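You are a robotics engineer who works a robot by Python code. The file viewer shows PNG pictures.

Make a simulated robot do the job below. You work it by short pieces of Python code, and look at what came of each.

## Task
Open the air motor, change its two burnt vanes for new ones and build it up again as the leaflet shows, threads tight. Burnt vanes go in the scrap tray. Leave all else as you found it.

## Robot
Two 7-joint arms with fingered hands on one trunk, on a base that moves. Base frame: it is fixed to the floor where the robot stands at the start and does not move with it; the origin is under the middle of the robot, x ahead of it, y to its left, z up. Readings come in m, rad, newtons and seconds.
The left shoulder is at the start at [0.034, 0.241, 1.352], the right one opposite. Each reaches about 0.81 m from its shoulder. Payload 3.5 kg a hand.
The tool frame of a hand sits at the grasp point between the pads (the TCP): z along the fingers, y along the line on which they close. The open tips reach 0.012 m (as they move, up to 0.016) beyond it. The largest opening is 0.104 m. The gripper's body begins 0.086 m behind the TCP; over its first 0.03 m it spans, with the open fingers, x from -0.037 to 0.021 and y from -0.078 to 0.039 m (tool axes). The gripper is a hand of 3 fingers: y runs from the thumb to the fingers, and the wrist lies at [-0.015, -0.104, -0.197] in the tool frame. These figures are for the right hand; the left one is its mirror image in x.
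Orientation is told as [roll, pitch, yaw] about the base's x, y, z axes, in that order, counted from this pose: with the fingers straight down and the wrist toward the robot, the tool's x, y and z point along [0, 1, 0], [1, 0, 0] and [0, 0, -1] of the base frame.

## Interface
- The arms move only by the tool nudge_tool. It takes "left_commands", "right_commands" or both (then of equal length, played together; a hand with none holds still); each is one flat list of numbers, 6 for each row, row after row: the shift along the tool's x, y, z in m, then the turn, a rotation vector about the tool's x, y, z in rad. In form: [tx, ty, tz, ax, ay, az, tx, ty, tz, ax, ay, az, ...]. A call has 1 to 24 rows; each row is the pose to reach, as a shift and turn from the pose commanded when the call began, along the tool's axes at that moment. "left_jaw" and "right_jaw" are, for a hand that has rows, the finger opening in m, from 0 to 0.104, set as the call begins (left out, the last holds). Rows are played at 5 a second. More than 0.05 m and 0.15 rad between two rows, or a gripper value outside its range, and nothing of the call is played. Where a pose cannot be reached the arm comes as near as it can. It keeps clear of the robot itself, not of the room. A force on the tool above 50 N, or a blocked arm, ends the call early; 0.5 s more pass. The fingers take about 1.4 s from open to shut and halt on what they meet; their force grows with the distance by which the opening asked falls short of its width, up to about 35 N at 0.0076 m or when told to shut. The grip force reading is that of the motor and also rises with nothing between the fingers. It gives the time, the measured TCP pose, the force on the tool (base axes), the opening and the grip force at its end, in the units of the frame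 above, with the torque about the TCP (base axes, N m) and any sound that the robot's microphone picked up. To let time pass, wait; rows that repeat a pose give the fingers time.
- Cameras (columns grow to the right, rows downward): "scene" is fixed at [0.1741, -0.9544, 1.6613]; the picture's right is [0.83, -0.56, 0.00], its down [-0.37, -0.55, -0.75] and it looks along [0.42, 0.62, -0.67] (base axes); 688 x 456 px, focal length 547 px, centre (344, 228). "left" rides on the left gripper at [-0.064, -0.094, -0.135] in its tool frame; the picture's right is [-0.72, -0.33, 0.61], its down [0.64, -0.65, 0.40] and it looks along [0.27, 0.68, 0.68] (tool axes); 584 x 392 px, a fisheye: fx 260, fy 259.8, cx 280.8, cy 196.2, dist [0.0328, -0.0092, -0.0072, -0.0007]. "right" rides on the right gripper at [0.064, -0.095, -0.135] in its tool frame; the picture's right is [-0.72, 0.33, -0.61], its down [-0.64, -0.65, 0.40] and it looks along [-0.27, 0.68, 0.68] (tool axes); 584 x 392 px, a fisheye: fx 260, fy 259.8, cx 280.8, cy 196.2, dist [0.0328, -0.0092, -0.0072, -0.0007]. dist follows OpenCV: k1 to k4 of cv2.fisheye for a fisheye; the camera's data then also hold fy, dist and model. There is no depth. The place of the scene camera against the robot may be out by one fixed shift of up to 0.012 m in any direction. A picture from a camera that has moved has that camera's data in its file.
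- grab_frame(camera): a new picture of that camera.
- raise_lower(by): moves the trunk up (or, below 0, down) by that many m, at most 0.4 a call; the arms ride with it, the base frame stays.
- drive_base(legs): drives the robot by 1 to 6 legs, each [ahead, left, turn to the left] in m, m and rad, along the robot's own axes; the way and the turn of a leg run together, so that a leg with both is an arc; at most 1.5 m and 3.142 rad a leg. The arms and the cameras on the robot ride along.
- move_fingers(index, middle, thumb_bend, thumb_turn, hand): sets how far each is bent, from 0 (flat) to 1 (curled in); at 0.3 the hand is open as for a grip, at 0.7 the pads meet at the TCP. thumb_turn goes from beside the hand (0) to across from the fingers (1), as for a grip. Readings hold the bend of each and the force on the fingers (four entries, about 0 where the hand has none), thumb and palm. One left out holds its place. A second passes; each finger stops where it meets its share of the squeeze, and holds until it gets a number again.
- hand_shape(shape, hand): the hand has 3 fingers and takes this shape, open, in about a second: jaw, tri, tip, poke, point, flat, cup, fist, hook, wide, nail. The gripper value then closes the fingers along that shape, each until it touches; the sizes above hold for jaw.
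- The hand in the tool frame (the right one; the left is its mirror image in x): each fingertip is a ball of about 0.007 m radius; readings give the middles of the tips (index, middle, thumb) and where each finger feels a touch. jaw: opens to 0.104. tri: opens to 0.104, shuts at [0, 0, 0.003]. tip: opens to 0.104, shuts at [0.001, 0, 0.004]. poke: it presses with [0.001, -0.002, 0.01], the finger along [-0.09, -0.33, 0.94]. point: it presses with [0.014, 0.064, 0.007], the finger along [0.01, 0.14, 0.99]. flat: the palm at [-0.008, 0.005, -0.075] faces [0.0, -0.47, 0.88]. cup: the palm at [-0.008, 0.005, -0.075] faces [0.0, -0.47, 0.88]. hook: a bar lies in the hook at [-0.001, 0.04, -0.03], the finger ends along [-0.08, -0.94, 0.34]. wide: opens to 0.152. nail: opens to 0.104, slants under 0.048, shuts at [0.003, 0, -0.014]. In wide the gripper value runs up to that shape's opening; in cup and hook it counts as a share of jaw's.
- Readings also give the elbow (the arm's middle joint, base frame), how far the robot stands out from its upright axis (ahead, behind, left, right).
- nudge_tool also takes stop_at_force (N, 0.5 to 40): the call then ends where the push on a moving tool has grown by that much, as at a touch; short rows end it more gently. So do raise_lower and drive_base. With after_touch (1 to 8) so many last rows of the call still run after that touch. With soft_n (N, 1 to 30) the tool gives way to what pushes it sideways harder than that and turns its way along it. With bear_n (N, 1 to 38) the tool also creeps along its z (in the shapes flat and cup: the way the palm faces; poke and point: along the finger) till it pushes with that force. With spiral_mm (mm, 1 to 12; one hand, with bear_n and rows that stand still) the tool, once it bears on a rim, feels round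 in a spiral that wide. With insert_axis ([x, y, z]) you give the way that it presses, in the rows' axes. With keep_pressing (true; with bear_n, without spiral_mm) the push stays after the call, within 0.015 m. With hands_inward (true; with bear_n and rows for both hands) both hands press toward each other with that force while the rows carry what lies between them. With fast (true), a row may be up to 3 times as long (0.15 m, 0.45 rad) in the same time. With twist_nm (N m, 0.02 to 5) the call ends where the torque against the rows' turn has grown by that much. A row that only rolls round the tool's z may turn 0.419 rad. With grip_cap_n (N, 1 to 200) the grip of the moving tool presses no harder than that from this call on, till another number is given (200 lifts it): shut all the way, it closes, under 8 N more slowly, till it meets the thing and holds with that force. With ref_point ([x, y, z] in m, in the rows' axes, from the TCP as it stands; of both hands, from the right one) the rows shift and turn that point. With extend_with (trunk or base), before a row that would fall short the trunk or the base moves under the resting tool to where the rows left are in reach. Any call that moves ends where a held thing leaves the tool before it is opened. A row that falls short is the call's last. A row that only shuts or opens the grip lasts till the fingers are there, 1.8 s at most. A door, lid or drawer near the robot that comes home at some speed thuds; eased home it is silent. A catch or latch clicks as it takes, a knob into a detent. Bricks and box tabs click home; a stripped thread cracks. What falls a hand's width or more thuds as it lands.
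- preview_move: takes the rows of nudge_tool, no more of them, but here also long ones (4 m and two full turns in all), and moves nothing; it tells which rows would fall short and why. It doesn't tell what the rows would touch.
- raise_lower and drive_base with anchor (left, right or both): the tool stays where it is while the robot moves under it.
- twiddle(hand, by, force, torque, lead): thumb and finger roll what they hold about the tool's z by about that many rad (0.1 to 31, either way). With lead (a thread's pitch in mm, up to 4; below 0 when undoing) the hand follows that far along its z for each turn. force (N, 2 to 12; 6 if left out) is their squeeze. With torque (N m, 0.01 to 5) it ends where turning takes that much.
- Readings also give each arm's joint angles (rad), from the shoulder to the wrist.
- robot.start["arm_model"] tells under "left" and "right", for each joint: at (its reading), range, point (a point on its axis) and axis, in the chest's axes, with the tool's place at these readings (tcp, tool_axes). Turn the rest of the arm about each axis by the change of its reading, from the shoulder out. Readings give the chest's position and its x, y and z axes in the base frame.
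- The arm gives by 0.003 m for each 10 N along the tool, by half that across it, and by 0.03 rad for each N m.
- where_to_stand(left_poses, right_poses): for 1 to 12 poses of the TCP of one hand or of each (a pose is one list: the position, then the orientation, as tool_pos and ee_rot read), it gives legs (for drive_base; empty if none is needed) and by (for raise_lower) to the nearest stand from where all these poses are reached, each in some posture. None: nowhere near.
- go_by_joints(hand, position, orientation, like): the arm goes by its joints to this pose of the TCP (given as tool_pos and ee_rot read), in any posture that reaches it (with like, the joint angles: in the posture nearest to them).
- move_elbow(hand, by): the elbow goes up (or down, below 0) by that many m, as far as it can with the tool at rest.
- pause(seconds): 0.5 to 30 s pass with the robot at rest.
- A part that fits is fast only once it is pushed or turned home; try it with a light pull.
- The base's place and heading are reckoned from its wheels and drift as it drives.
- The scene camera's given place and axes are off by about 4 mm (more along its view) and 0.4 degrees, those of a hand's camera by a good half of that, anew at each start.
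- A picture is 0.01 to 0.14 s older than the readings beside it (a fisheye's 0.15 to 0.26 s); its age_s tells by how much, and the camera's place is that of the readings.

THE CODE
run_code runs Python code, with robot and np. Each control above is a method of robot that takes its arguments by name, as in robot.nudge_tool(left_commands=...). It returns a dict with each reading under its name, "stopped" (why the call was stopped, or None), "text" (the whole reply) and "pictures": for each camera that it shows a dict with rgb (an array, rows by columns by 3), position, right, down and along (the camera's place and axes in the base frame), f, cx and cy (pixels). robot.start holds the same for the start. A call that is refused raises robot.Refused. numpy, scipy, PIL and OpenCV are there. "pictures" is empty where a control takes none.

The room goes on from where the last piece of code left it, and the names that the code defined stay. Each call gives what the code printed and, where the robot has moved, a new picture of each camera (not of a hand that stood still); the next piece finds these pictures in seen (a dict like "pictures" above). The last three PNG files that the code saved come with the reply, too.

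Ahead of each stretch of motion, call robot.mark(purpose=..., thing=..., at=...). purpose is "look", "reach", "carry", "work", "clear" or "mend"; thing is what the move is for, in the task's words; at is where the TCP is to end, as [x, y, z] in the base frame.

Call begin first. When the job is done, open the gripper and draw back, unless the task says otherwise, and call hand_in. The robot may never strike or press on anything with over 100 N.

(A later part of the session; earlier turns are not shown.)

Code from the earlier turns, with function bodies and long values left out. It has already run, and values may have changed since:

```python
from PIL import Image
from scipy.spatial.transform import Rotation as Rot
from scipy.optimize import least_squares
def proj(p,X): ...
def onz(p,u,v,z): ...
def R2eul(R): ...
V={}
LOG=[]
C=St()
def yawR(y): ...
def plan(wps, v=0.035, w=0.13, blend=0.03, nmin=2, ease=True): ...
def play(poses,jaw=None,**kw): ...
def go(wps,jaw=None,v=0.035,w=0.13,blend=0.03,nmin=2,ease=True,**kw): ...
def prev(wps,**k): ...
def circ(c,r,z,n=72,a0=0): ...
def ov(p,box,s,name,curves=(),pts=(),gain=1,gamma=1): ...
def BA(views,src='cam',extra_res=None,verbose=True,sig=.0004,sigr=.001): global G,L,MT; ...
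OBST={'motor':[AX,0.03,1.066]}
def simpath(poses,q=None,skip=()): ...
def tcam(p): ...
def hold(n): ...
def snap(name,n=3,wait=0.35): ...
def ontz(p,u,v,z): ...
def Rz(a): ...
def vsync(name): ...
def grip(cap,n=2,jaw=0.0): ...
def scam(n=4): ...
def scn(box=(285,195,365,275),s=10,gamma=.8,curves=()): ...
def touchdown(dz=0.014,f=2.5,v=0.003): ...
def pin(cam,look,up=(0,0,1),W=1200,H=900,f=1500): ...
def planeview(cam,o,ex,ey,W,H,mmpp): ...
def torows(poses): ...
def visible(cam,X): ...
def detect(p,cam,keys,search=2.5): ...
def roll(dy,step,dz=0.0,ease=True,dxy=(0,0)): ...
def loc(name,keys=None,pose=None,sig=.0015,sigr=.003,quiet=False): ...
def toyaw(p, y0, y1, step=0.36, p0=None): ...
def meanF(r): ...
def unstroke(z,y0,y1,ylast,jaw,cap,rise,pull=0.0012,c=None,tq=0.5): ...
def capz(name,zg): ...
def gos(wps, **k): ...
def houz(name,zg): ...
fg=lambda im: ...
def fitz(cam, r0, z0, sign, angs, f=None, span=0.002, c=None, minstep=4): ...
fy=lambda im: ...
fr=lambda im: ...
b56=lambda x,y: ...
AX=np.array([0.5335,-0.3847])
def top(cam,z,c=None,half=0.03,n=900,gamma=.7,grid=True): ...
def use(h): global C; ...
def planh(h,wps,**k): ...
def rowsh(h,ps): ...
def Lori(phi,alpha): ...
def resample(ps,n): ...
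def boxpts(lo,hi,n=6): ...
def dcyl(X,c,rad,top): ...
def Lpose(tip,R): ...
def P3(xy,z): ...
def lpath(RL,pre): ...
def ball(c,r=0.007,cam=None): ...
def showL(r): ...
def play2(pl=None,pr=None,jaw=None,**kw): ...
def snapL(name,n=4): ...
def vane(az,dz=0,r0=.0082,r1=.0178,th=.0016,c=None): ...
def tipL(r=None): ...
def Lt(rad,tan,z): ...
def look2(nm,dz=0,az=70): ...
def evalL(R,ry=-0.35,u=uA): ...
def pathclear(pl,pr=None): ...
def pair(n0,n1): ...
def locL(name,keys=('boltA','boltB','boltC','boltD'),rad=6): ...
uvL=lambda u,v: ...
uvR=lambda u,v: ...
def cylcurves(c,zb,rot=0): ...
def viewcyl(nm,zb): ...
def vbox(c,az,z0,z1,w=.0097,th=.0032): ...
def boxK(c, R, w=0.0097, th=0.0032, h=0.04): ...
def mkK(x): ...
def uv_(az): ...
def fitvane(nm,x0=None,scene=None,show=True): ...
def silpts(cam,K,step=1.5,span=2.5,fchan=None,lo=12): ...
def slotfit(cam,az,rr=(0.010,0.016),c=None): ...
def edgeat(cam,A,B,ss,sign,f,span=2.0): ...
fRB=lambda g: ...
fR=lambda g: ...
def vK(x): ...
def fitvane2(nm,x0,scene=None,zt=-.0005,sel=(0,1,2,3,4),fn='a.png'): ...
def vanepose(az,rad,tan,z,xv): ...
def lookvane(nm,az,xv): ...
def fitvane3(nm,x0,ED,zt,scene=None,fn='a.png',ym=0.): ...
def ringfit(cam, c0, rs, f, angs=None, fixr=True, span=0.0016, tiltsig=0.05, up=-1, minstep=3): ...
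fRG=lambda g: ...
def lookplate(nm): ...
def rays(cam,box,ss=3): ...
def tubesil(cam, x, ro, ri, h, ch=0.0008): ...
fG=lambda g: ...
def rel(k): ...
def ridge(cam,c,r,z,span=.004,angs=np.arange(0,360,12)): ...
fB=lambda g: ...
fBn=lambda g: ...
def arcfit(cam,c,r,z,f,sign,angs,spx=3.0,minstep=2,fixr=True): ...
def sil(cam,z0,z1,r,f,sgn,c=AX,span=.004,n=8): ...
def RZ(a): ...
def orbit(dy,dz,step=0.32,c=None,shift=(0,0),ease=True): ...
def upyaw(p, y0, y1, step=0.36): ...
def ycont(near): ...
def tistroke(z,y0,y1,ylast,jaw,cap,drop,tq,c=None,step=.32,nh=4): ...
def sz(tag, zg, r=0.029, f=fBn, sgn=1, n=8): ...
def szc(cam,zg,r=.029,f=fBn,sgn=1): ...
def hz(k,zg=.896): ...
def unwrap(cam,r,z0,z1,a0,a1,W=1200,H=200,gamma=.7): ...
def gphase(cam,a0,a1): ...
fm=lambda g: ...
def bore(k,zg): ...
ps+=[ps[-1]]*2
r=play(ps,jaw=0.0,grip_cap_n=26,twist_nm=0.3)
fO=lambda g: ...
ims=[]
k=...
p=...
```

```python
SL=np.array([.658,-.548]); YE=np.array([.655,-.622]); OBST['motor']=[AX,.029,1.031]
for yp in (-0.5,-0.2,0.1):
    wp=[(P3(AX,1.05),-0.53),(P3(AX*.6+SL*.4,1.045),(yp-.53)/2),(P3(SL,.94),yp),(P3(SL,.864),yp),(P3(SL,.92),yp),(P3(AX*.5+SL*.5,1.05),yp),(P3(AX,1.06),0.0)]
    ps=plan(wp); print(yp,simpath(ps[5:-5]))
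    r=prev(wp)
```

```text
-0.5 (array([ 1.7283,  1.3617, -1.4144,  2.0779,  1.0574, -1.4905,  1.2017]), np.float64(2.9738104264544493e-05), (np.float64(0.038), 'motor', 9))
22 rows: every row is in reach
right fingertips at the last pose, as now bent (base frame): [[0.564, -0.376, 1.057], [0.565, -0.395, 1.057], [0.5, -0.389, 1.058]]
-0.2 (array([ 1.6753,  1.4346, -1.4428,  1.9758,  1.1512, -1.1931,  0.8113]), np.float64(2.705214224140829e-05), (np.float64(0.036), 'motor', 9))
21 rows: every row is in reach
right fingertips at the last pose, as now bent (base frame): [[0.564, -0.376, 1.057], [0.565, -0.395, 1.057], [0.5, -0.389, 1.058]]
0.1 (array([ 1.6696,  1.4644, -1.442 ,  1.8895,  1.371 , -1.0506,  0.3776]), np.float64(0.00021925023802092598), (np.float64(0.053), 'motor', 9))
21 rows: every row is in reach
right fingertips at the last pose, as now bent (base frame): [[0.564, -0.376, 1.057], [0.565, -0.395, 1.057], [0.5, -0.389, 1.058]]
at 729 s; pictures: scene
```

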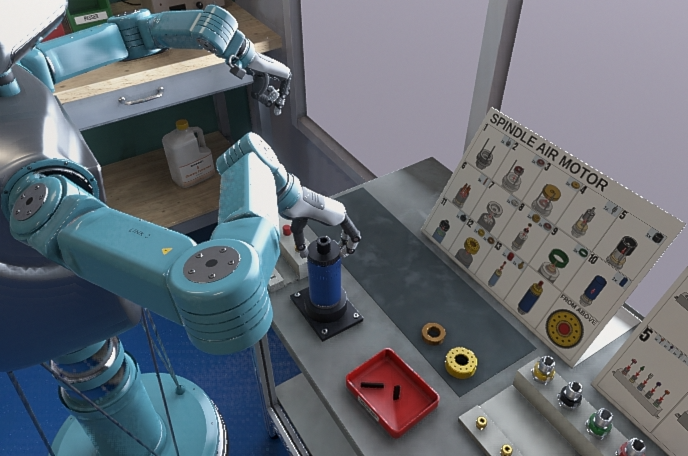

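```python
yp=0.1; ts=SL+(yawR(yp)@np.array([0,0.001,0]))[:2]
robot.mark(purpose='clear',thing='black end cap',at=[float(AX[0]),float(AX[1]),1.055])
ps=hold(3)+plan([(P3(AX,1.04),-0.5),(P3(AX+[.004,-.004],1.056),-0.4)],v=.02,blend=.015)
r=play(ps,jaw=0.072,grip_cap_n=10)
p=snap('r167',wait=0.0,n=2); loc('r167')
robot.mark(purpose='reach',thing='brown silencer',at=[float(ts[0]),float(ts[1]),0.8645])
wp=[(P3(AX*.55+ts*.45,1.05),-0.1),(P3(ts-[.006,-.008],.95),yp),(P3(ts,.888),yp)]
r=gos(wp,jaw=0.06)
p=snap('r168',wait=0); loc('r168'); pos,R=p['pose']; cam=p['cam']
x,n,e=ringfit(cam,np.r_[SL,.865],[(.021,-1),(.012,1)],fO,fixr=False,tiltsig=.002,span=.003); print(x,n,e,'tool',R.T@(x[:3]-pos))
ov(cam,np.array((190,190,330,330)),6,'a.png',[circ(x,.021,.865),circ(x,.012,.865),circ(x,.021,.853)],gamma=.7)
ov(V['r167']['cam'],np.array((170,200,310,340)),6,'b.png',[circ(AX,.029,.998),circ(AX,.029,1.0105),circ(AX,.0115,1.0305),circ(AX,.006,1.0305)],gamma=.55)
```

```text
t 731.9 stop: None | pos [ 0.5359 -0.3907  1.0585] rot [-0.003, -0.002, -0.407] | F [0.0, 0.1, -0.2] T [-0.01, 0.0, -0.02] | w 0.0724 gf 0.1
   meas-cmd mm [-1.6 -2.   2.5] ff [0.0, 0.1, 0.1, 0.1, 0.0, 0.0] right joints allow a turn about the tool's z of: [1.92, -4.189]
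r167 vis pos [ 0.5362 -0.3901  1.0565] eul [-0.0031 -0.0018 -0.4156] vis-cmd [-1.3 -1.4  0.5] vis-meas [ 0.3  0.6 -2. ] {'boltA': 0.1, 'boltB': 0.1, 'boltD': 0.2, 'slot3': 0.1, 'slot5': 0.2}
t 734.3 stop: None | pos [ 0.6545 -0.5499  0.8886] rot [0.0, 0.002, 0.09] | F [-0.3, -0.8, 0.1] T [0.01, -0.02, -0.01] | w 0.06 gf 0.0
   meas-cmd mm [-4.5 -2.   0.6] ff [0.1, 0.0, 0.0, 0.0, 0.0, 0.1] right joints allow a turn about the tool's z of: [0.0, 0.0]
r168 vis pos [ 0.654  -0.5498  0.8886] eul [0.     0.002  0.0902] vis-cmd [-5.  -1.9  0.6] vis-meas [-0.5  0.1  0. ] {'boltC': 0.0}
[ 0.6546 -0.5474  0.865   0.0006  0.0001  0.0205  0.0119] 71 0.31 tool [0.0023 0.0008 0.0236]
at 734 s; pictures: scene, right, a.png, b.png
```

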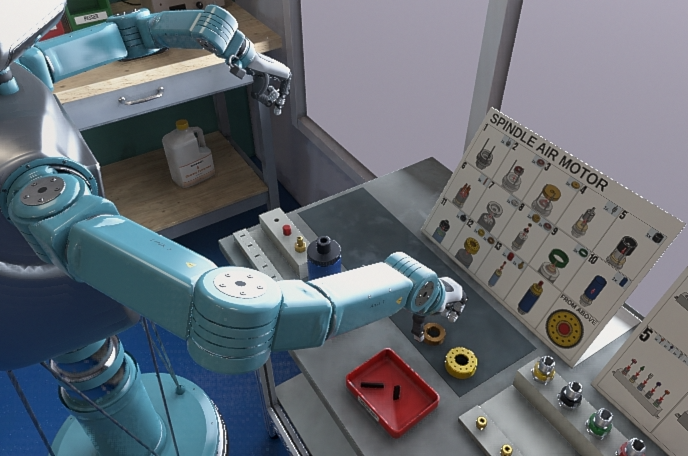

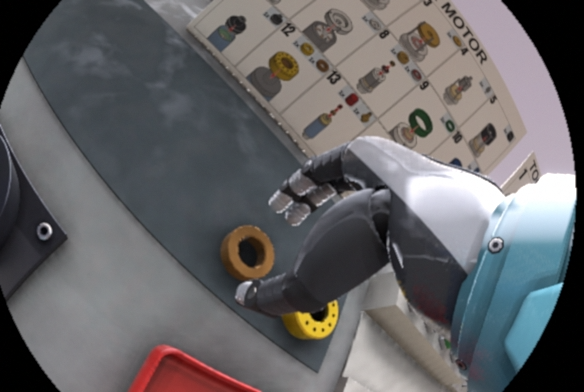

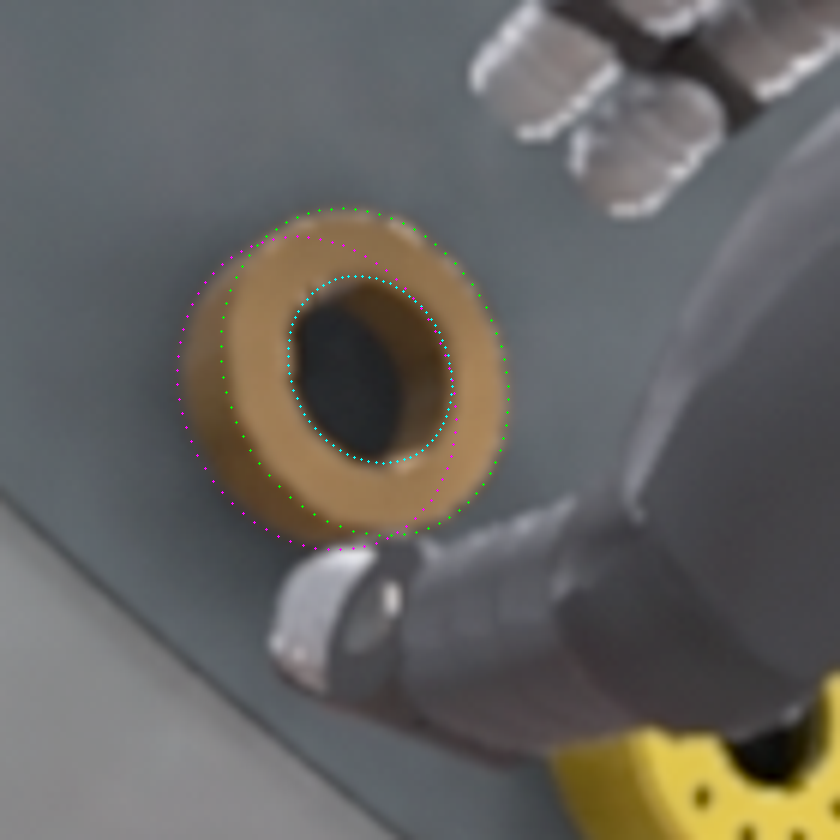

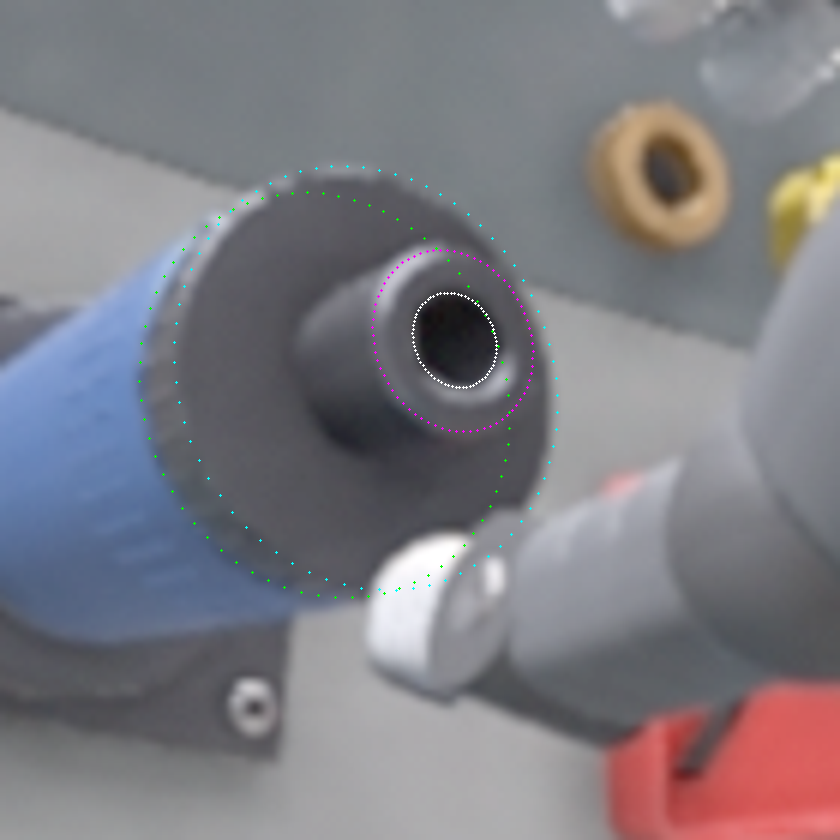

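```python
print(r['right_joint angles'],[j['range'] for j in robot.start['arm_model']['right']['joints']] if 'joints' in robot.start['arm_model']['right'] else robot.start['arm_model']['right'].keys())
t1=C.p+R@np.array([.002,.0004,0]); t1[2]=C.p[2]-.0238
pr=prev([(t1,None)],v=.01)
```

```text
[1.812, 1.269, -2.087, 1.433, 1.611, -0.522, 0.084] dict_keys(['at', 'range', 'point', 'axis', 'slides', 'tcp', 'tool_axes'])
4 rows: every row is in reach
right fingertips at the last pose, as now bent (base frame): [[0.693, -0.537, 0.861], [0.695, -0.554, 0.861], [0.619, -0.551, 0.862]]
at 734 s; pictures: scene
```

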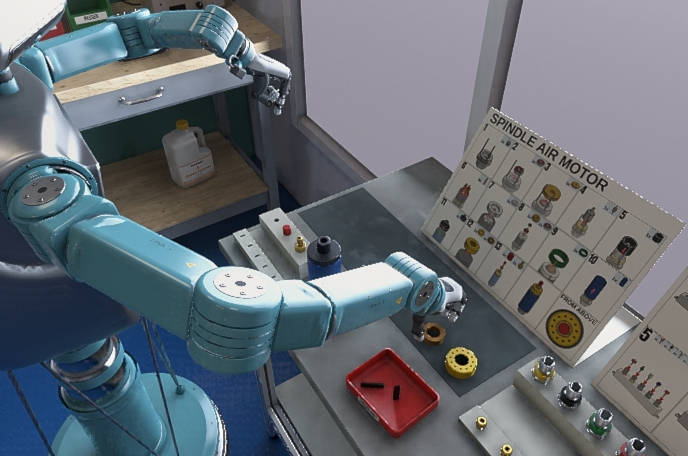

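```python
print(robot.start['arm_model']['right']['range'])
r=gos([(t1,None)],v=.01)
p=snap('r169',wait=0); tc=tcam(p); zt=r['right_tool_pos'][2]-.865
x,n,e=ringfit(tc,np.r_[0,0,zt],[(.0205,-1),(.0119,1)],fO,fixr=False,tiltsig=.002,span=.003); print(x,n,e,r['right_joint angles'])
ov(tc,np.array((210,190,330,310)),6,'a.png',[circ(x,.0205,zt),circ(x,.012,zt),circ(x,.0205,zt+.012)],gamma=.7)
```

```text
[[-1.15192, 2.96706], [-0.40143, 2.56563], [-2.56563, 2.56563], [0.03491, 2.51327], [-2.86234, 2.86234], [-2.00713, 2.00713], [-3.00197, 3.00197]]
t 735.5 stop: None | pos [ 0.6563 -0.5473  0.8658] rot [0.0, 0.002, 0.09] | F [-0.5, -0.1, -0.3] T [-0.01, -0.01, -0.02] | w 0.06 gf 0.0
   meas-cmd mm [-2.9 -1.4  1.6] ff [0.0, 0.0, 0.1, 0.0, 0.0, 0.1] right joints allow a turn about the tool's z of: [0.0, 0.0]
[-0.0016  0.0014  0.0008 -0.0008 -0.      0.0207  0.0123] 71 0.39 [1.747, 1.237, -2.093, 1.403, 1.604, -0.457, 0.099]
at 736 s; pictures: scene, right, a.png
```

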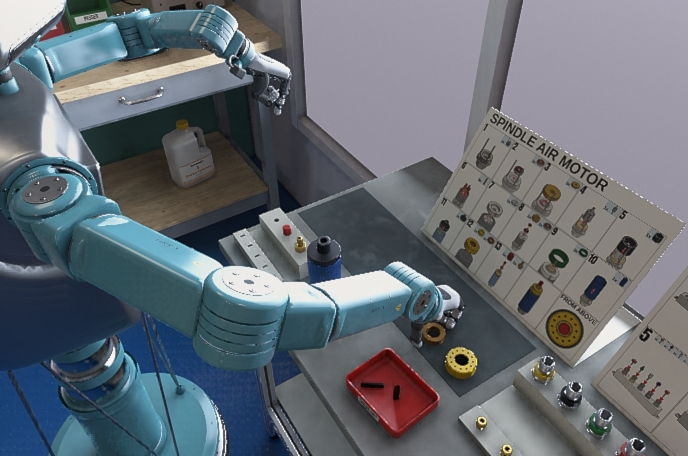

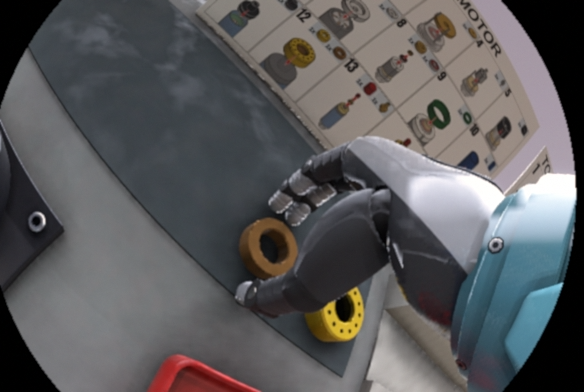

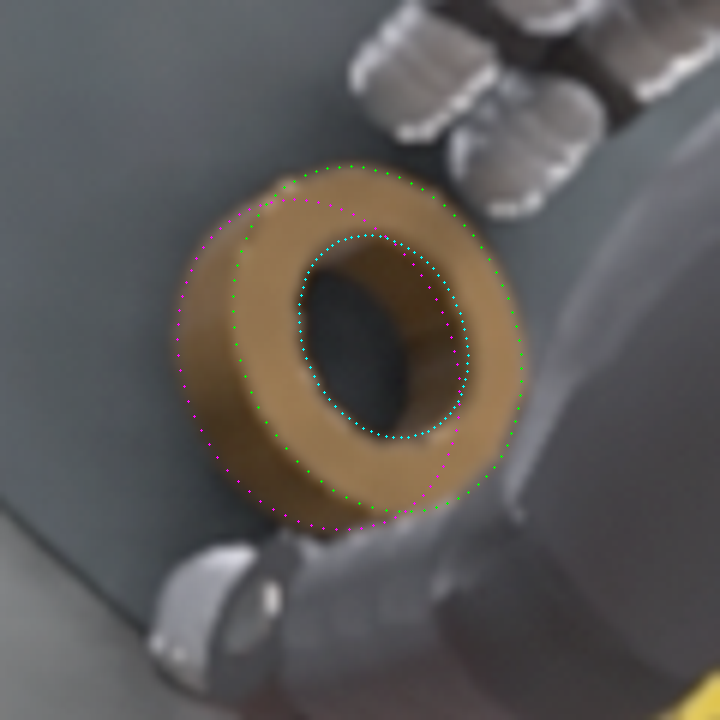

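```python
r=grip(9,2)
p=snap('r170',wait=0)
robot.mark(purpose='carry',thing='brown silencer',at=[float(AX[0]),float(AX[1]),1.022])
t0=AX+[0,.0005]
wp=[(P3(C.p[:2],.90),yp),(P3(C.p[:2]*.6+AX*.4,1.04),0.05),(P3(C.p[:2]*.15+AX*.85,1.068),0.0),(P3(t0,1.065),0.0),(P3(t0,1.047),0.0)]
r=gos(wp,v=.03)
print(r['right_fingertips'],r.get('right_touch'))
p=snap('r171',wait=0.1); loc('r171'); pos,R=p['pose']; cam=p['cam']; tc=tcam(p)
for k in ('r168','r169','r170','r171'):
    x,n,e=ringfit(tcam(V[k]),np.r_[0,0,0.0 if k!='r168' else .0236],[(.0205,-1),(.0119,1)],fO,fixr=True,tiltsig=.02,span=.002); print(k,x,n,e)
print('AX in tool',R.T@(P3(AX,1.0305)-pos))
ov(cam,np.array((200,190,330,310)),7,'a.png',[circ(AX,.029,1.0105),circ(AX,.0115,1.0305),circ(x,.0205,x[2])@R.T+pos,circ(x,.012,x[2])@R.T+pos,circ(x,.0205,x[2]+.012)@R.T+pos],gamma=.6)
```

```text
t 737.3 stop: None | pos [ 0.6562 -0.5474  0.8661] rot [-0.002, 0.002, 0.09] | F [-0.8, 0.2, 0.7] T [-0.03, 0.01, -0.01] | w 0.0354 gf 6.2
   meas-cmd mm [-3.  -1.5  1.9] ff [1.2, 3.0, 0.0, 0.0, 4.4, 0.0] right joints allow a turn about the tool's z of: [0.0, 0.0]
   tips [[0.0092, 0.0231, 0.0041], [-0.0098, 0.0244, 0.0036], [0.0008, -0.0285, 0.0035]] touch [[0.0059, 0.0183, 0.0041], [-0.0048, 0.0178, 0.0043], [0.0004, -0.0216, 0.003]]
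t 740.3 stop: None | pos [ 0.5326 -0.3842  1.0488] rot [0.003, -0.001, -0.01] | F [-0.3, 0.2, -0.9] T [0.0, 0.0, 0.04] | w 0.0339 gf 9.0
   meas-cmd mm [-0.9  0.   1.8] ff [4.1, 5.5, 0.0, 0.1, 8.7, 0.0] right joints allow a turn about the tool's z of: [2.269, -3.84]
[[0.0091, 0.0216, 0.0039], [-0.0088, 0.0235, 0.0045], [-0.0011, -0.0267, 0.003]] [[0.0059, 0.0182, 0.0035], [-0.0075, 0.0193, 0.0039], [0.0014, -0.0216, 0.003]]
r171 vis pos [ 0.5325 -0.3844  1.0492] eul [ 0.0009 -0.0011 -0.008 ] vis-cmd [-1.  -0.2  2.2] vis-meas [-0.1 -0.2  0.4] {'boltA': 0.0, 'boltB': 0.1, 'boltD': 0.1, 'hole1': 0.0, 'slot1': 0.1, 'slot3': 0.1, 'slot5': 0.2}
r168 [ 0.0023  0.0007  0.0236 -0.0013  0.0102  0.0205  0.0119] 70 0.28
r169 [-0.0008  0.0003 -0.0008 -0.0165  0.0005  0.0203  0.0121] 71 0.38
r170 [-0.0006 -0.0025 -0.0014  0.0154 -0.0157  0.0203  0.0121] 59 0.48
r171 [-0.0008 -0.0015  0.0001  0.0279 -0.0046  0.0206  0.0118] 57 0.48
AX in tool [-0.0003  0.001   0.0187]
at 740 s; pictures: scene, right, a.png
```

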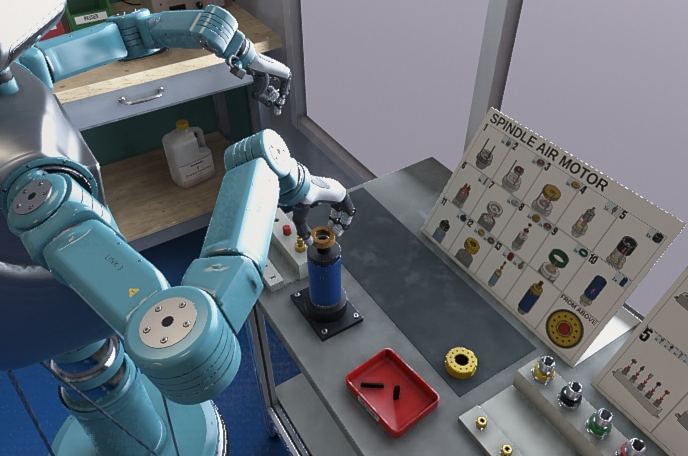

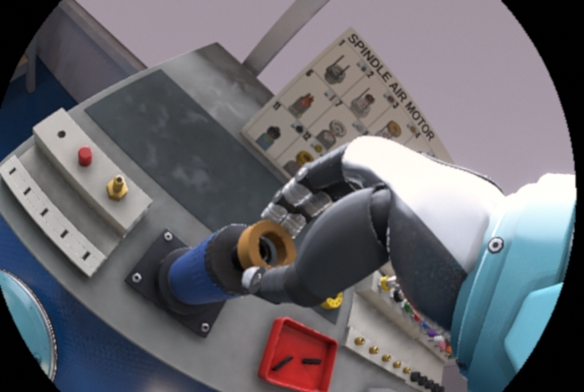

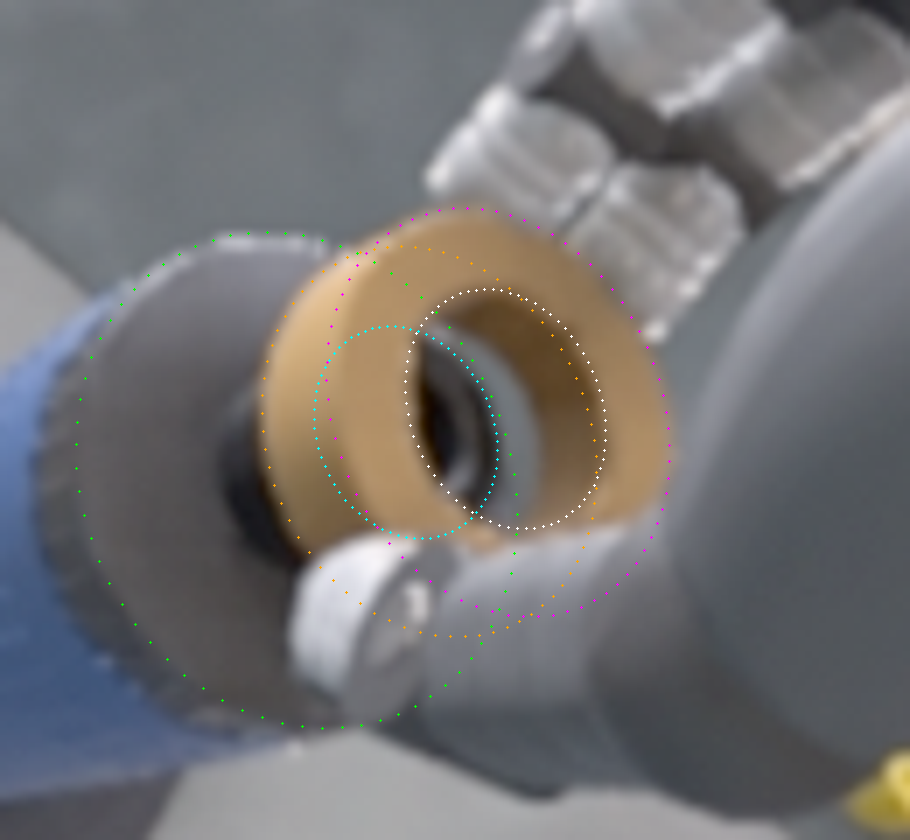

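```python
vsync('r171')
osil=np.array([-.0006,-.0017,0]); t0=AX-(yawR(0)@osil)[:2]; print(t0,C.p)
r=gos([(P3(C.p[:2]+(t0-C.p[:2])*.9,1.0445),0.0)],v=.003,stop_at_force=2)
p=snap('r172',wait=0); loc('r172'); pos,R=p['pose']; print('AX in tool',R.T@(P3(AX,1.0305)-pos))
```

```text
[ 0.5352 -0.3841] [ 0.5325 -0.3844  1.0492]
t 741.8 stop: stopped in row 5 (right hand): the force on the tool changed by as much as was asked; the commanded pose now lies on the row's line, as far along as the tool got | pos [ 0.5358 -0.3853  1.044 ] rot [0.003, 0.001, -0.01] | F [-0.5, 0.4, 0.1] T [0.03, -0.05, 0.02] | w 0.0339 gf 9.7
   meas-cmd mm [0. 0. 0.] ff [3.9, 5.2, 0.0, 0.0, 8.9, 0.0] right joints allow a turn about the tool's z of: [2.269, -3.84] / stopped in row 5 (right hand): the force on the tool changed by as much as was asked; the commanded pose now lies on the row's line, as far along as the tool got
r172 vis pos [ 0.5355 -0.3846  1.0438] eul [ 0.003   0.0007 -0.0082] vis-cmd [-0.3  0.7 -0.2] vis-meas [-0.3  0.7 -0.2] {'boltA': 0.2, 'boltB': 0.1, 'boltD': 0.0, 'hole1': 0.1, 'slot1': 0.0, 'slot3': 0.1, 'slot5': 0.1}
AX in tool [-0.0002 -0.002   0.0133]
at 742 s; pictures: scene, right
```

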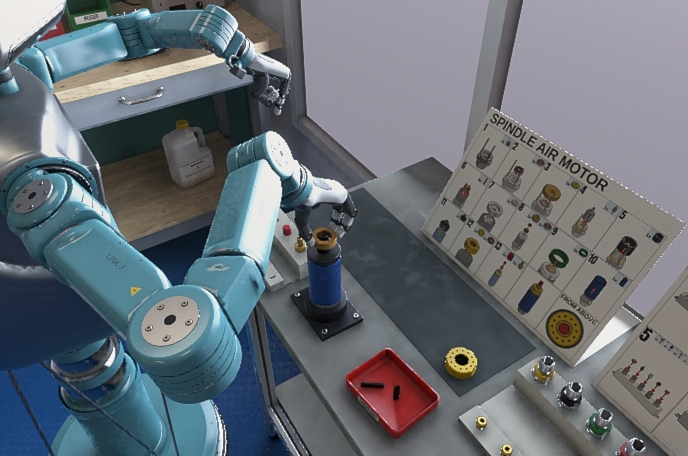

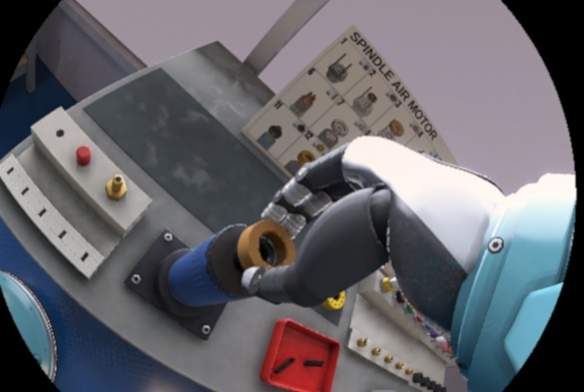

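```python
r=go([(C.p+[-.0001,.0004,-0.002],None),(C.p+[-.0001,.0004,-0.026],None)],v=.003,stop_at_force=3.5,ease=False,blend=0)
p=snap('r173',wait=0.1); loc('r173'); pos,R=p['pose']; cam=p['cam']; print('AX in tool',R.T@(P3(AX,1.0305)-pos),r['right_fingertips'])
ov(cam,np.array((200,190,330,310)),7,'a.png',[circ(AX,.029,1.0105),circ(AX,.0115,1.0305),circ(AX,.0205,1.0225),circ(AX,.0205,1.0105)],gamma=.6)
```

```text
t 744.1 stop: stopped in row 9 (right hand): the force on the tool changed by as much as was asked; the commanded pose now lies on the row's line, as far along as the tool got | pos [ 0.5359 -0.3844  1.0227] rot [0.003, 0.001, -0.01] | F [-2.1, 2.5, 0.3] T [0.01, 0.05, 0.0] | w 0.034 gf 9.5
   meas-cmd mm [0. 0. 0.] ff [3.7, 5.5, 0.0, 0.0, 9.7, 0.0] right joints allow a turn about the tool's z of: [1.92, -3.84] / stopped in row 9 (right hand): the force on the tool changed by as much as was asked; the commanded pose now lies on the row's line, as far along as the tool got
r173 vis pos [ 0.5356 -0.3835  1.023 ] eul [ 0.0022  0.0009 -0.0077] vis-cmd [-0.3  0.9  0.3] vis-meas [-0.3  0.9  0.3] {'boltA': 0.1, 'boltB': 0.1, 'boltD': 0.0, 'hole1': 0.0, 'slot3': 0.1, 'slot5': 0.1}
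AX in tool [-0.0012 -0.0021 -0.0075] [[0.0075, 0.0202, 0.0033], [-0.009, 0.0219, 0.0034], [0.0002, -0.0283, 0.0032]]
at 744 s; pictures: scene, right, a.png
```

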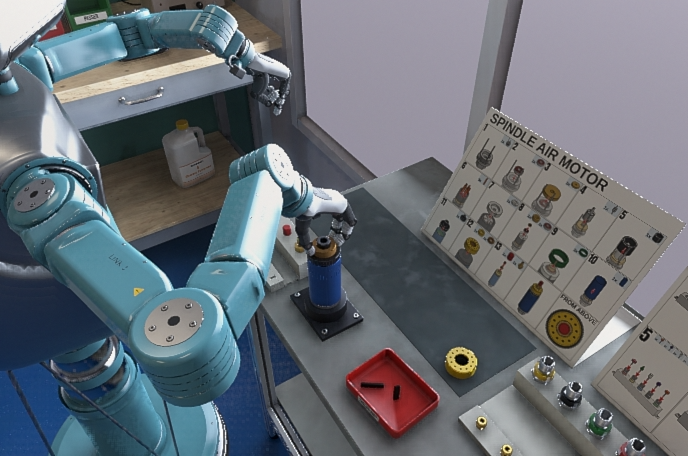

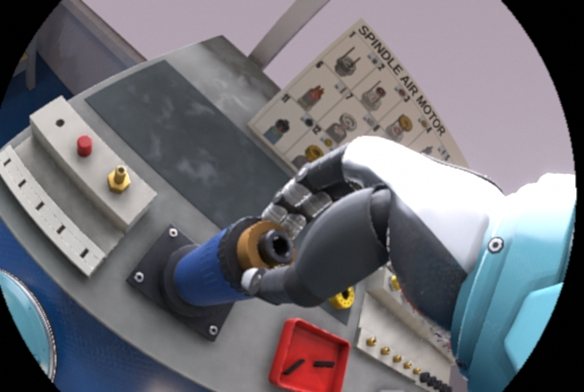

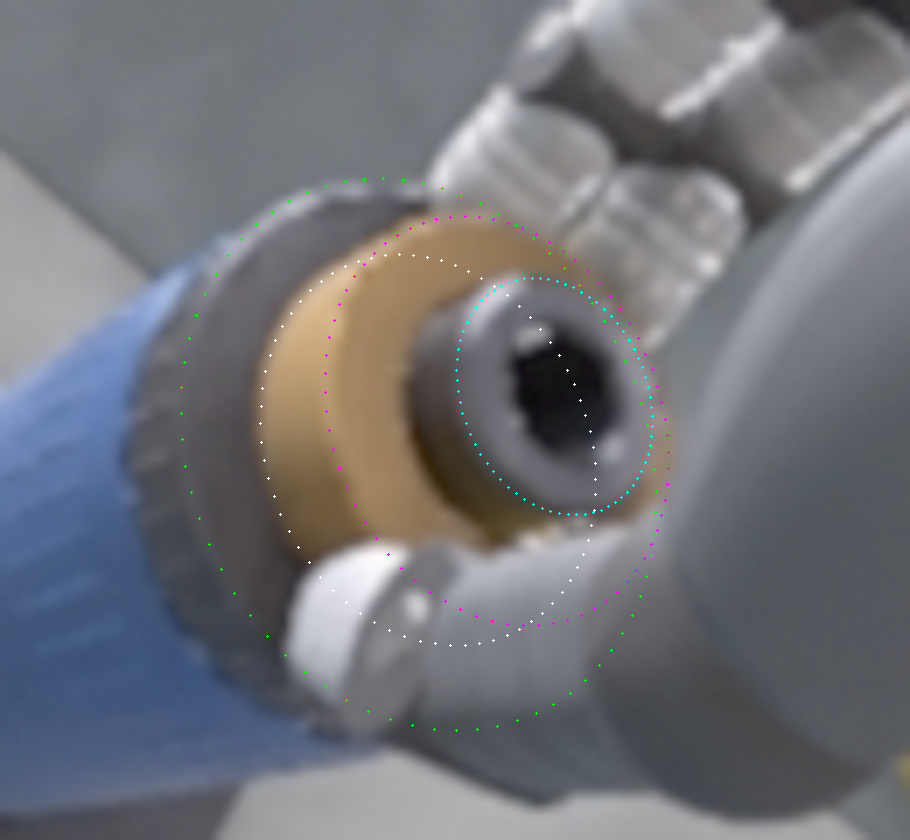

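```python
yp=0.0; ty=YE+(yawR(yp)@np.array([0,0.001,0]))[:2]
wpp=[(P3(AX,1.05),0),(P3(AX*.55+ty*.45,1.05),0.0),(P3(ty-[.006,-.008],.95),yp),(P3(ty,.866),yp)]
print(simpath(plan(wpp)[4:])); pr=prev(wpp)
robot.mark(purpose='clear',thing='brown silencer',at=[float(AX[0]),float(AX[1]),1.055])
ps=hold(3)+plan([(P3(AX+[.001,0],1.042),0),(P3(AX+[.004,-.004],1.056),0)],v=.02,blend=.015)
r=play(ps,jaw=0.062)
p=snap('r174',wait=0.0,n=2); loc('r174')
print(ringfit(p['cam'],np.r_[AX,1.0225],[(.0205,-1)],fO,fixr=False,tiltsig=.002,span=.002,angs=np.arange(-100,60,10)))
ov(V['r174']['cam'],np.array((170,200,310,340)),6,'b.png',[circ(AX,.029,1.0105),circ(AX,.0115,1.0305),circ(AX,.0205,1.0225),circ(AX,.0205,1.0105)],gamma=.6)
```

```text
(array([ 1.3296,  1.2501, -1.5268,  1.1406,  1.7181, -0.5993, -0.1939]), np.float64(4.201864621477153e-06), (np.float64(0.094), 'motor', 13))
13 rows: every row is in reach
right fingertips at the last pose, as now bent (base frame): [[0.677, -0.614, 0.863], [0.678, -0.631, 0.864], [0.628, -0.622, 0.864]]
t 747.0 stop: None | pos [ 0.5359 -0.3887  1.0565] rot [0.002, 0.0, 0.0] | F [0.1, -0.1, 0.4] T [0.02, 0.01, 0.0] | w 0.0625 gf 0.0
   meas-cmd mm [-1.6  0.   0.5] ff [0.0, 0.0, 0.0, 0.1, 0.0, 0.1] right joints allow a turn about the tool's z of: [2.094, -3.665]
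r174 vis pos [ 0.5355 -0.3878  1.055 ] eul [0.0009 0.0007 0.0007] vis-cmd [-2.   0.9 -1. ] vis-meas [-0.4  0.9 -1.5] {'boltA': 0.1, 'boltB': 0.1, 'boltD': 0.1, 'hole1': 0.0, 'slot1': 0.0, 'slot3': 0.0, 'slot5': 0.1}
(array([ 0.5341, -0.3848,  1.0225, -0.0001, -0.    ,  0.0209]), 16, 0.09)
at 747 s; pictures: scene, right, b.png
```

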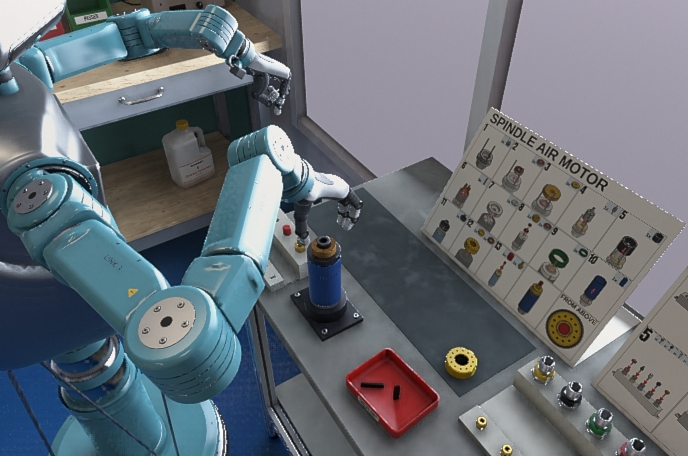

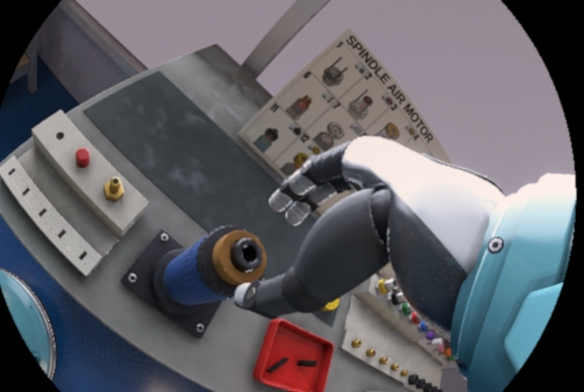

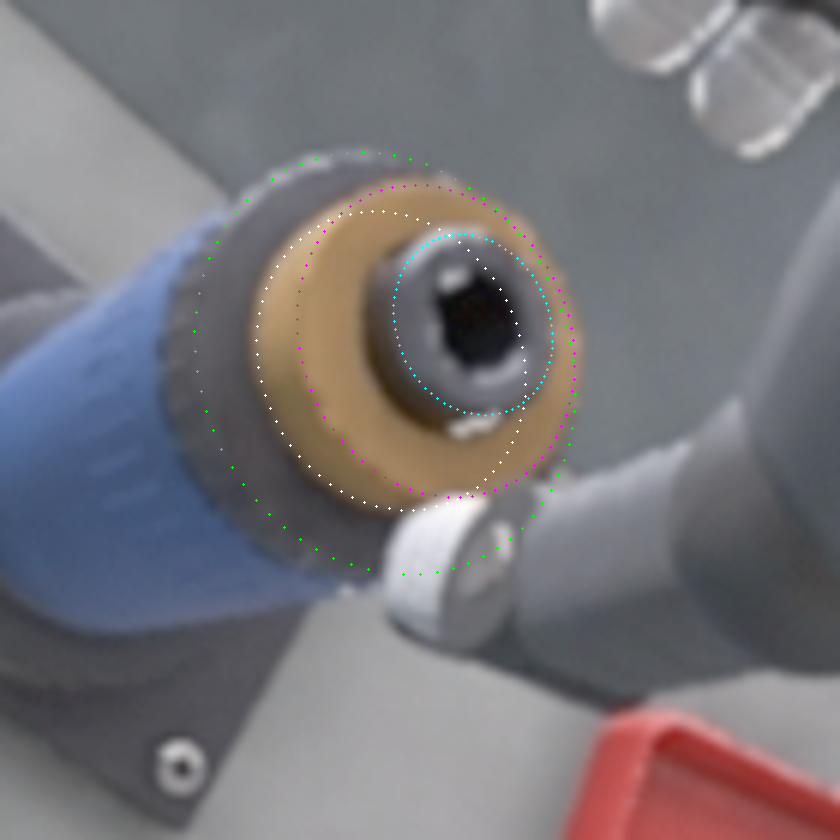

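```python
robot.mark(purpose='reach',thing='yellow cap',at=[float(ty[0]),float(ty[1]),0.866])
wp=[(P3(AX*.6+ty*.4,1.05),0.0),(P3(ty-[.006,-.008],.95),yp),(P3(ty,.893),yp)]
r=gos(wp,jaw=0.07)
p=snap('r175',wait=0); loc('r175'); pos,R=p['pose']; cam=p['cam']
x,n,e=ringfit(cam,np.r_[YE,.8705],[(.026,-1),(.012,1)],fO,fixr=False,tiltsig=.002,span=.004); print(x,n,e,'tool',R.T@(x[:3]-pos))
ov(cam,np.array((190,190,330,330)),6,'a.png',[circ(x,.026,.8705),circ(x,.012,.8705),circ(x,.026,.853)],gamma=.7)
```

```text
t 749.8 stop: None | pos [ 0.6567 -0.6218  0.8935] rot [0.002, 0.0, 0.0] | F [-0.1, -1.6, -0.8] T [0.02, -0.01, 0.0] | w 0.07 gf 0.1
   meas-cmd mm [0.7 0.2 0.5] ff [0.1, 0.1, 0.0, 0.1, 0.0, 0.0] right joints allow a turn about the tool's z of: [0.0, -0.698]
no landmarks
[ 0.6545 -0.6239  0.8705  0.0003  0.0041  0.0256  0.0116] 65 0.59 tool [-0.0021 -0.0022  0.023 ]
at 750 s; pictures: scene, right, a.png
```

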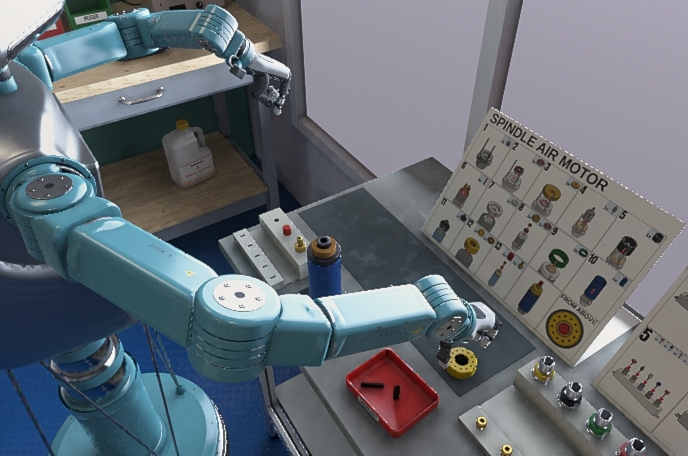

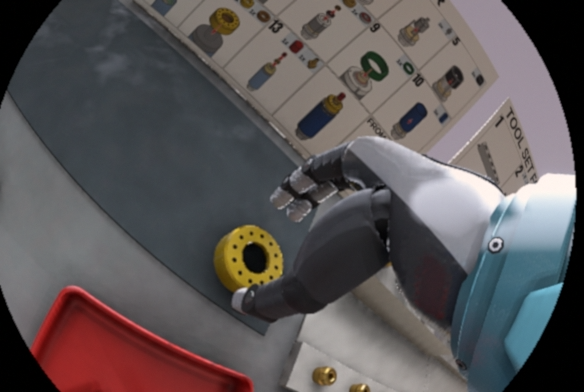

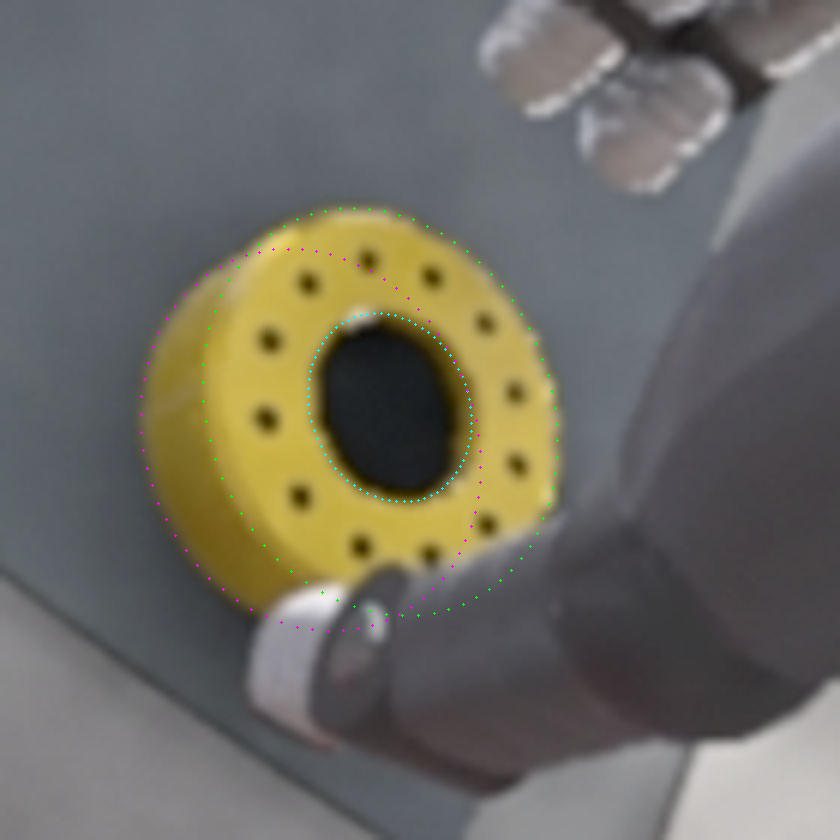

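```python
Y=np.array([L['y%d'%i] for i in range(12) if 'y%d'%i in L]); yc0=Y.mean(0); ry=np.linalg.norm(Y[:,:2]-yc0[:2],axis=1).mean(); print(len(Y),yc0,ry)
from scipy.ndimage import gaussian_filter,minimum_filter
def yfit(cam,c0,tiltsig=.05,quiet=False):
    g=cam['rgb'].astype(float); lum=g[...,0]+g[...,1]; dog=gaussian_filter(lum,.8)-gaussian_filter(lum,2.5)
    yl=gaussian_filter((g[...,0]+g[...,1])/2-g[...,2],2.0)
    mn=(minimum_filter(dog,5)==dog)&(dog<-10)&(yl>.55*np.percentile(yl,99.9)); vs,us=np.nonzero(mn); pts=[]
    for u,v in zip(us,vs):
        X=onz(cam,u,v,c0[2]); rr=np.linalg.norm(X[:2]-c0[:2])
        if abs(rr-ry)<.0035:
            w=np.clip(-dog[v-2:v+3,u-2:u+3]+.4*dog[v,u],0,None); yy,xx=np.mgrid[-2:3,-2:3]; pts.append((u+(w*xx).sum()/w.sum(),v+(w*yy).sum()/w.sum(),np.arctan2(*(X[:2]-c0[:2])[::-1])))
    pts=np.array(pts); ph=np.angle(np.exp(12j*pts[:,2]).sum())/12; idx=np.round((pts[:,2]-ph)/(np.pi/6))
    def res(x):
        a=x[5]+idx*np.pi/6; X=x[:3]+Rot.from_rotvec([x[3],x[4],0]).apply(np.c_[ry*np.cos(a),ry*np.sin(a),0*a])
        return np.r_[((proj(cam,X)-pts[:,:2])/.15).ravel(),x[3:5]/tiltsig]
    s=least_squares(res,np.r_[c0,0,0,ph],x_scale=[.001]*3+[.02]*3,loss='soft_l1')
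    if not quiet: print('  yellow',s.x.round(4),len(pts),np.abs(s.fun).mean()*.15)
    return s.x
xy=yfit(tcam(V['r175']),np.array([-.0021,-.0022,.023]))
t1=C.p+R@np.array([xy[0]*.8,(xy[1]+.001)*.8,0]); t1[2]=C.p[2]-(xy[2]+.0045)
r=gos([(t1,None)],v=.01)
p=snap('r176',wait=0); xy=yfit(tcam(p),np.array([0,-.001,-.0045]))
```

```text
12 [ 0.5332 -0.3847  1.029 ] 0.018915833665757973
  yellow [-0.0027 -0.0018  0.0228  0.0009 -0.0017 -0.193 ] 11 0.05110573696456175
t 751.1 stop: None | pos [ 0.6553 -0.6236  0.8679] rot [0.002, 0.0, 0.0] | F [0.4, 0.2, -0.1] T [-0.03, -0.01, 0.01] | w 0.07 gf 0.0
   meas-cmd mm [-0.1  0.5  2.2] ff [0.1, 0.0, 0.0, 0.0, 0.0, 0.0] right joints allow a turn about the tool's z of: [0.0, 0.0]
  yellow [-0.0002 -0.0016 -0.0029  0.0034  0.0029 -0.1949] 9 0.02920040135539794
at 751 s; pictures: scene, right
```

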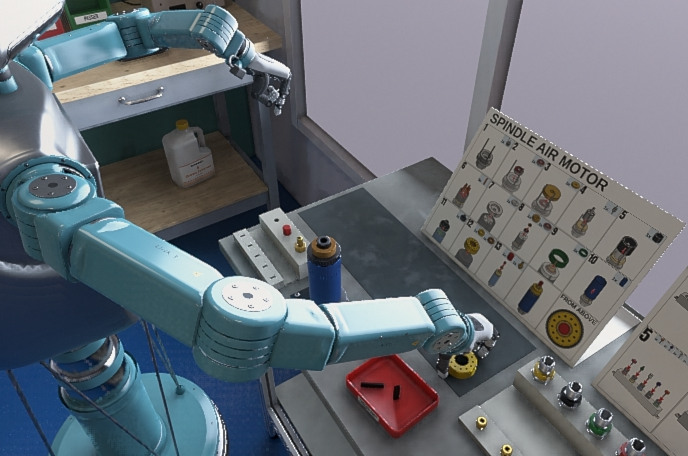

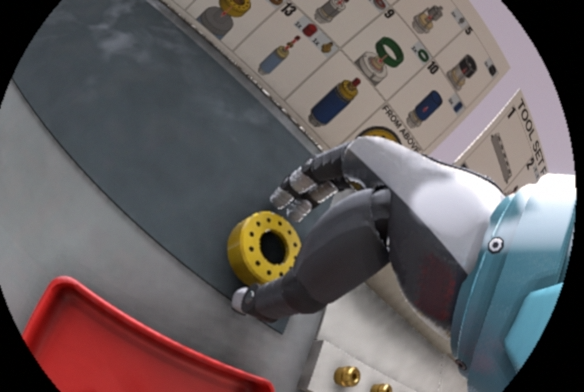

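```python
r=grip(15,2)
p=snap('r177',wait=0); xy=yfit(tcam(p),np.array([0,-.0016,-.003]))
t0=AX-(yawR(0)@np.r_[xy[:2],0])[:2]
robot.mark(purpose='carry',thing='yellow cap',at=[float(t0[0]),float(t0[1]),1.026])
wp=[(P3(C.p[:2],.90),yp),(P3(C.p[:2]*.6+AX*.4,1.04),0.0),(P3(C.p[:2]*.15+AX*.85,1.07),0.0),(P3(t0,1.067),0.0),(P3(t0,1.049),0.0)]
r=gos(wp,v=.03)
print(r['right_fingertips'],r.get('right_touch'))
p=snap('r178',wait=0.1); loc('r178'); pos,R=p['pose']; cam=p['cam']; tc=tcam(p)
xy=yfit(tc,xy[:3]); print('AX in tool',R.T@(P3(AX,1.0305)-pos))
Yw=pos+R@xy[:3]; print('yellow top in base',(Yw[:2]-AX)*1000,Yw[2])
```

```text
t 752.9 stop: None | pos [ 0.6553 -0.6236  0.8679] rot [0.002, 0.0, 0.0] | F [0.4, -0.7, -0.5] T [-0.01, 0.04, 0.0] | w 0.0431 gf 14.9
   meas-cmd mm [-0.1  0.5  2.2] ff [6.3, 7.1, 0.1, 0.0, 13.5, 0.0] right joints allow a turn about the tool's z of: [0.0, 0.0]
   tips [[0.0085, 0.0266, 0.0046], [-0.0086, 0.0277, 0.0035], [0.0004, -0.0318, 0.0032]] touch [[0.0067, 0.0235, 0.0042], [-0.0094, 0.0232, 0.0035], [0.0009, -0.0259, 0.0032]]
  yellow [-0.0006 -0.0022 -0.0039 -0.0005  0.0119 -0.19  ] 8 0.03828444410967915
t 756.4 stop: None | pos [ 0.536  -0.3832  1.0488] rot [0.002, 0.0, 0.0] | F [0.0, -0.8, 0.0] T [0.0, -0.01, 0.03] | w 0.0417 gf 15.0
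   meas-cmd mm [ 0.3  0.9 -0.2] ff [6.6, 8.3, 0.1, 0.1, 15.0, 0.0] right joints allow a turn about the tool's z of: [2.269, -3.84]
[[0.0085, 0.0266, 0.0046], [-0.0086, 0.0277, 0.0035], [-0.0002, -0.0323, 0.0028]] [[0.0074, 0.0229, 0.0048], [-0.0082, 0.023, 0.0046], [0.0003, -0.0265, 0.0026]]
r178 vis pos [ 0.5365 -0.3832  1.0498] eul [ 0.002  -0.0001  0.0013] vis-cmd [0.8 0.9 0.8] vis-meas [0.5 0.  1. ] {'boltA': 0.1, 'boltB': 0.1, 'boltD': 0.0, 'hole1': 0.1, 'slot1': 0.0, 'slot3': 0.1, 'slot5': 0.1}
  yellow [-0.0005 -0.0018 -0.0043  0.0019  0.0061 -0.1798] 5 0.03609593227482274
AX in tool [-0.0015 -0.003   0.0193]
yellow top in base [1.2704 1.0163] 1.0540196154014223
at 756 s; pictures: scene, right
```

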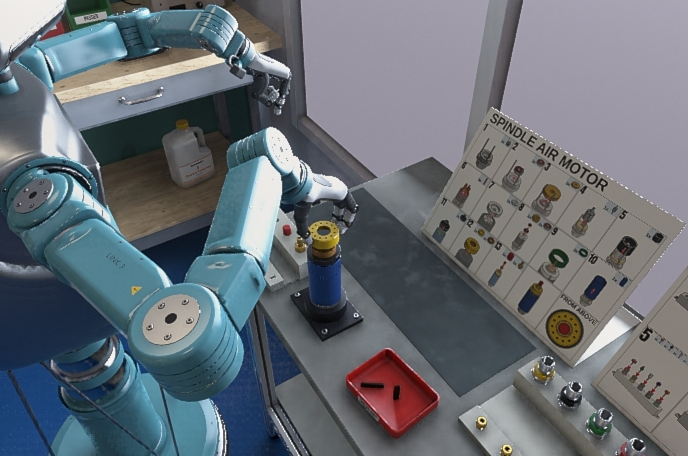

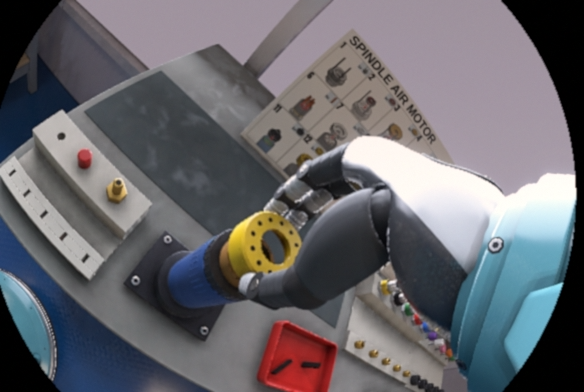

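```python
vsync('r178')
r=gos([(C.p+[-.0011,-.0009,-0.0105],None)],v=.003,stop_at_force=3.5)
p=snap('r179',wait=0); loc('r179'); pos,R=p['pose']; tc=tcam(p)
xy=yfit(tc,xy[:3]); Yw=pos+R@xy[:3]; print('yellow top in base',(Yw[:2]-AX)*1000,Yw[2])
```

```text
t 758.0 stop: None | pos [ 0.5343 -0.3835  1.0372] rot [0.002, 0.0, 0.0] | F [1.4, 0.5, 0.5] T [0.02, 0.0, 0.0] | w 0.0417 gf 15.0
   meas-cmd mm [-1.1  0.6 -2.1] ff [6.7, 8.3, 0.0, 0.0, 15.0, 0.0] right joints allow a turn about the tool's z of: [2.269, -3.84]
r179 vis pos [ 0.5345 -0.3844  1.0388] eul [ 0.0013 -0.0001  0.0019] vis-cmd [-1.  -0.3 -0.5] vis-meas [ 0.2 -0.9  1.6] {'boltA': 0.1, 'boltB': 0.1, 'boltD': 0.0, 'hole1': 0.1, 'slot1': 0.1, 'slot3': 0.1, 'slot5': 0.1}
  yellow [-0.0007 -0.0014 -0.0041  0.0024 -0.0102 -0.1813] 4 0.01568326029112109
yellow top in base [-0.448 -0.369] 1.0428759089941346
at 758 s; pictures: scene, right
```

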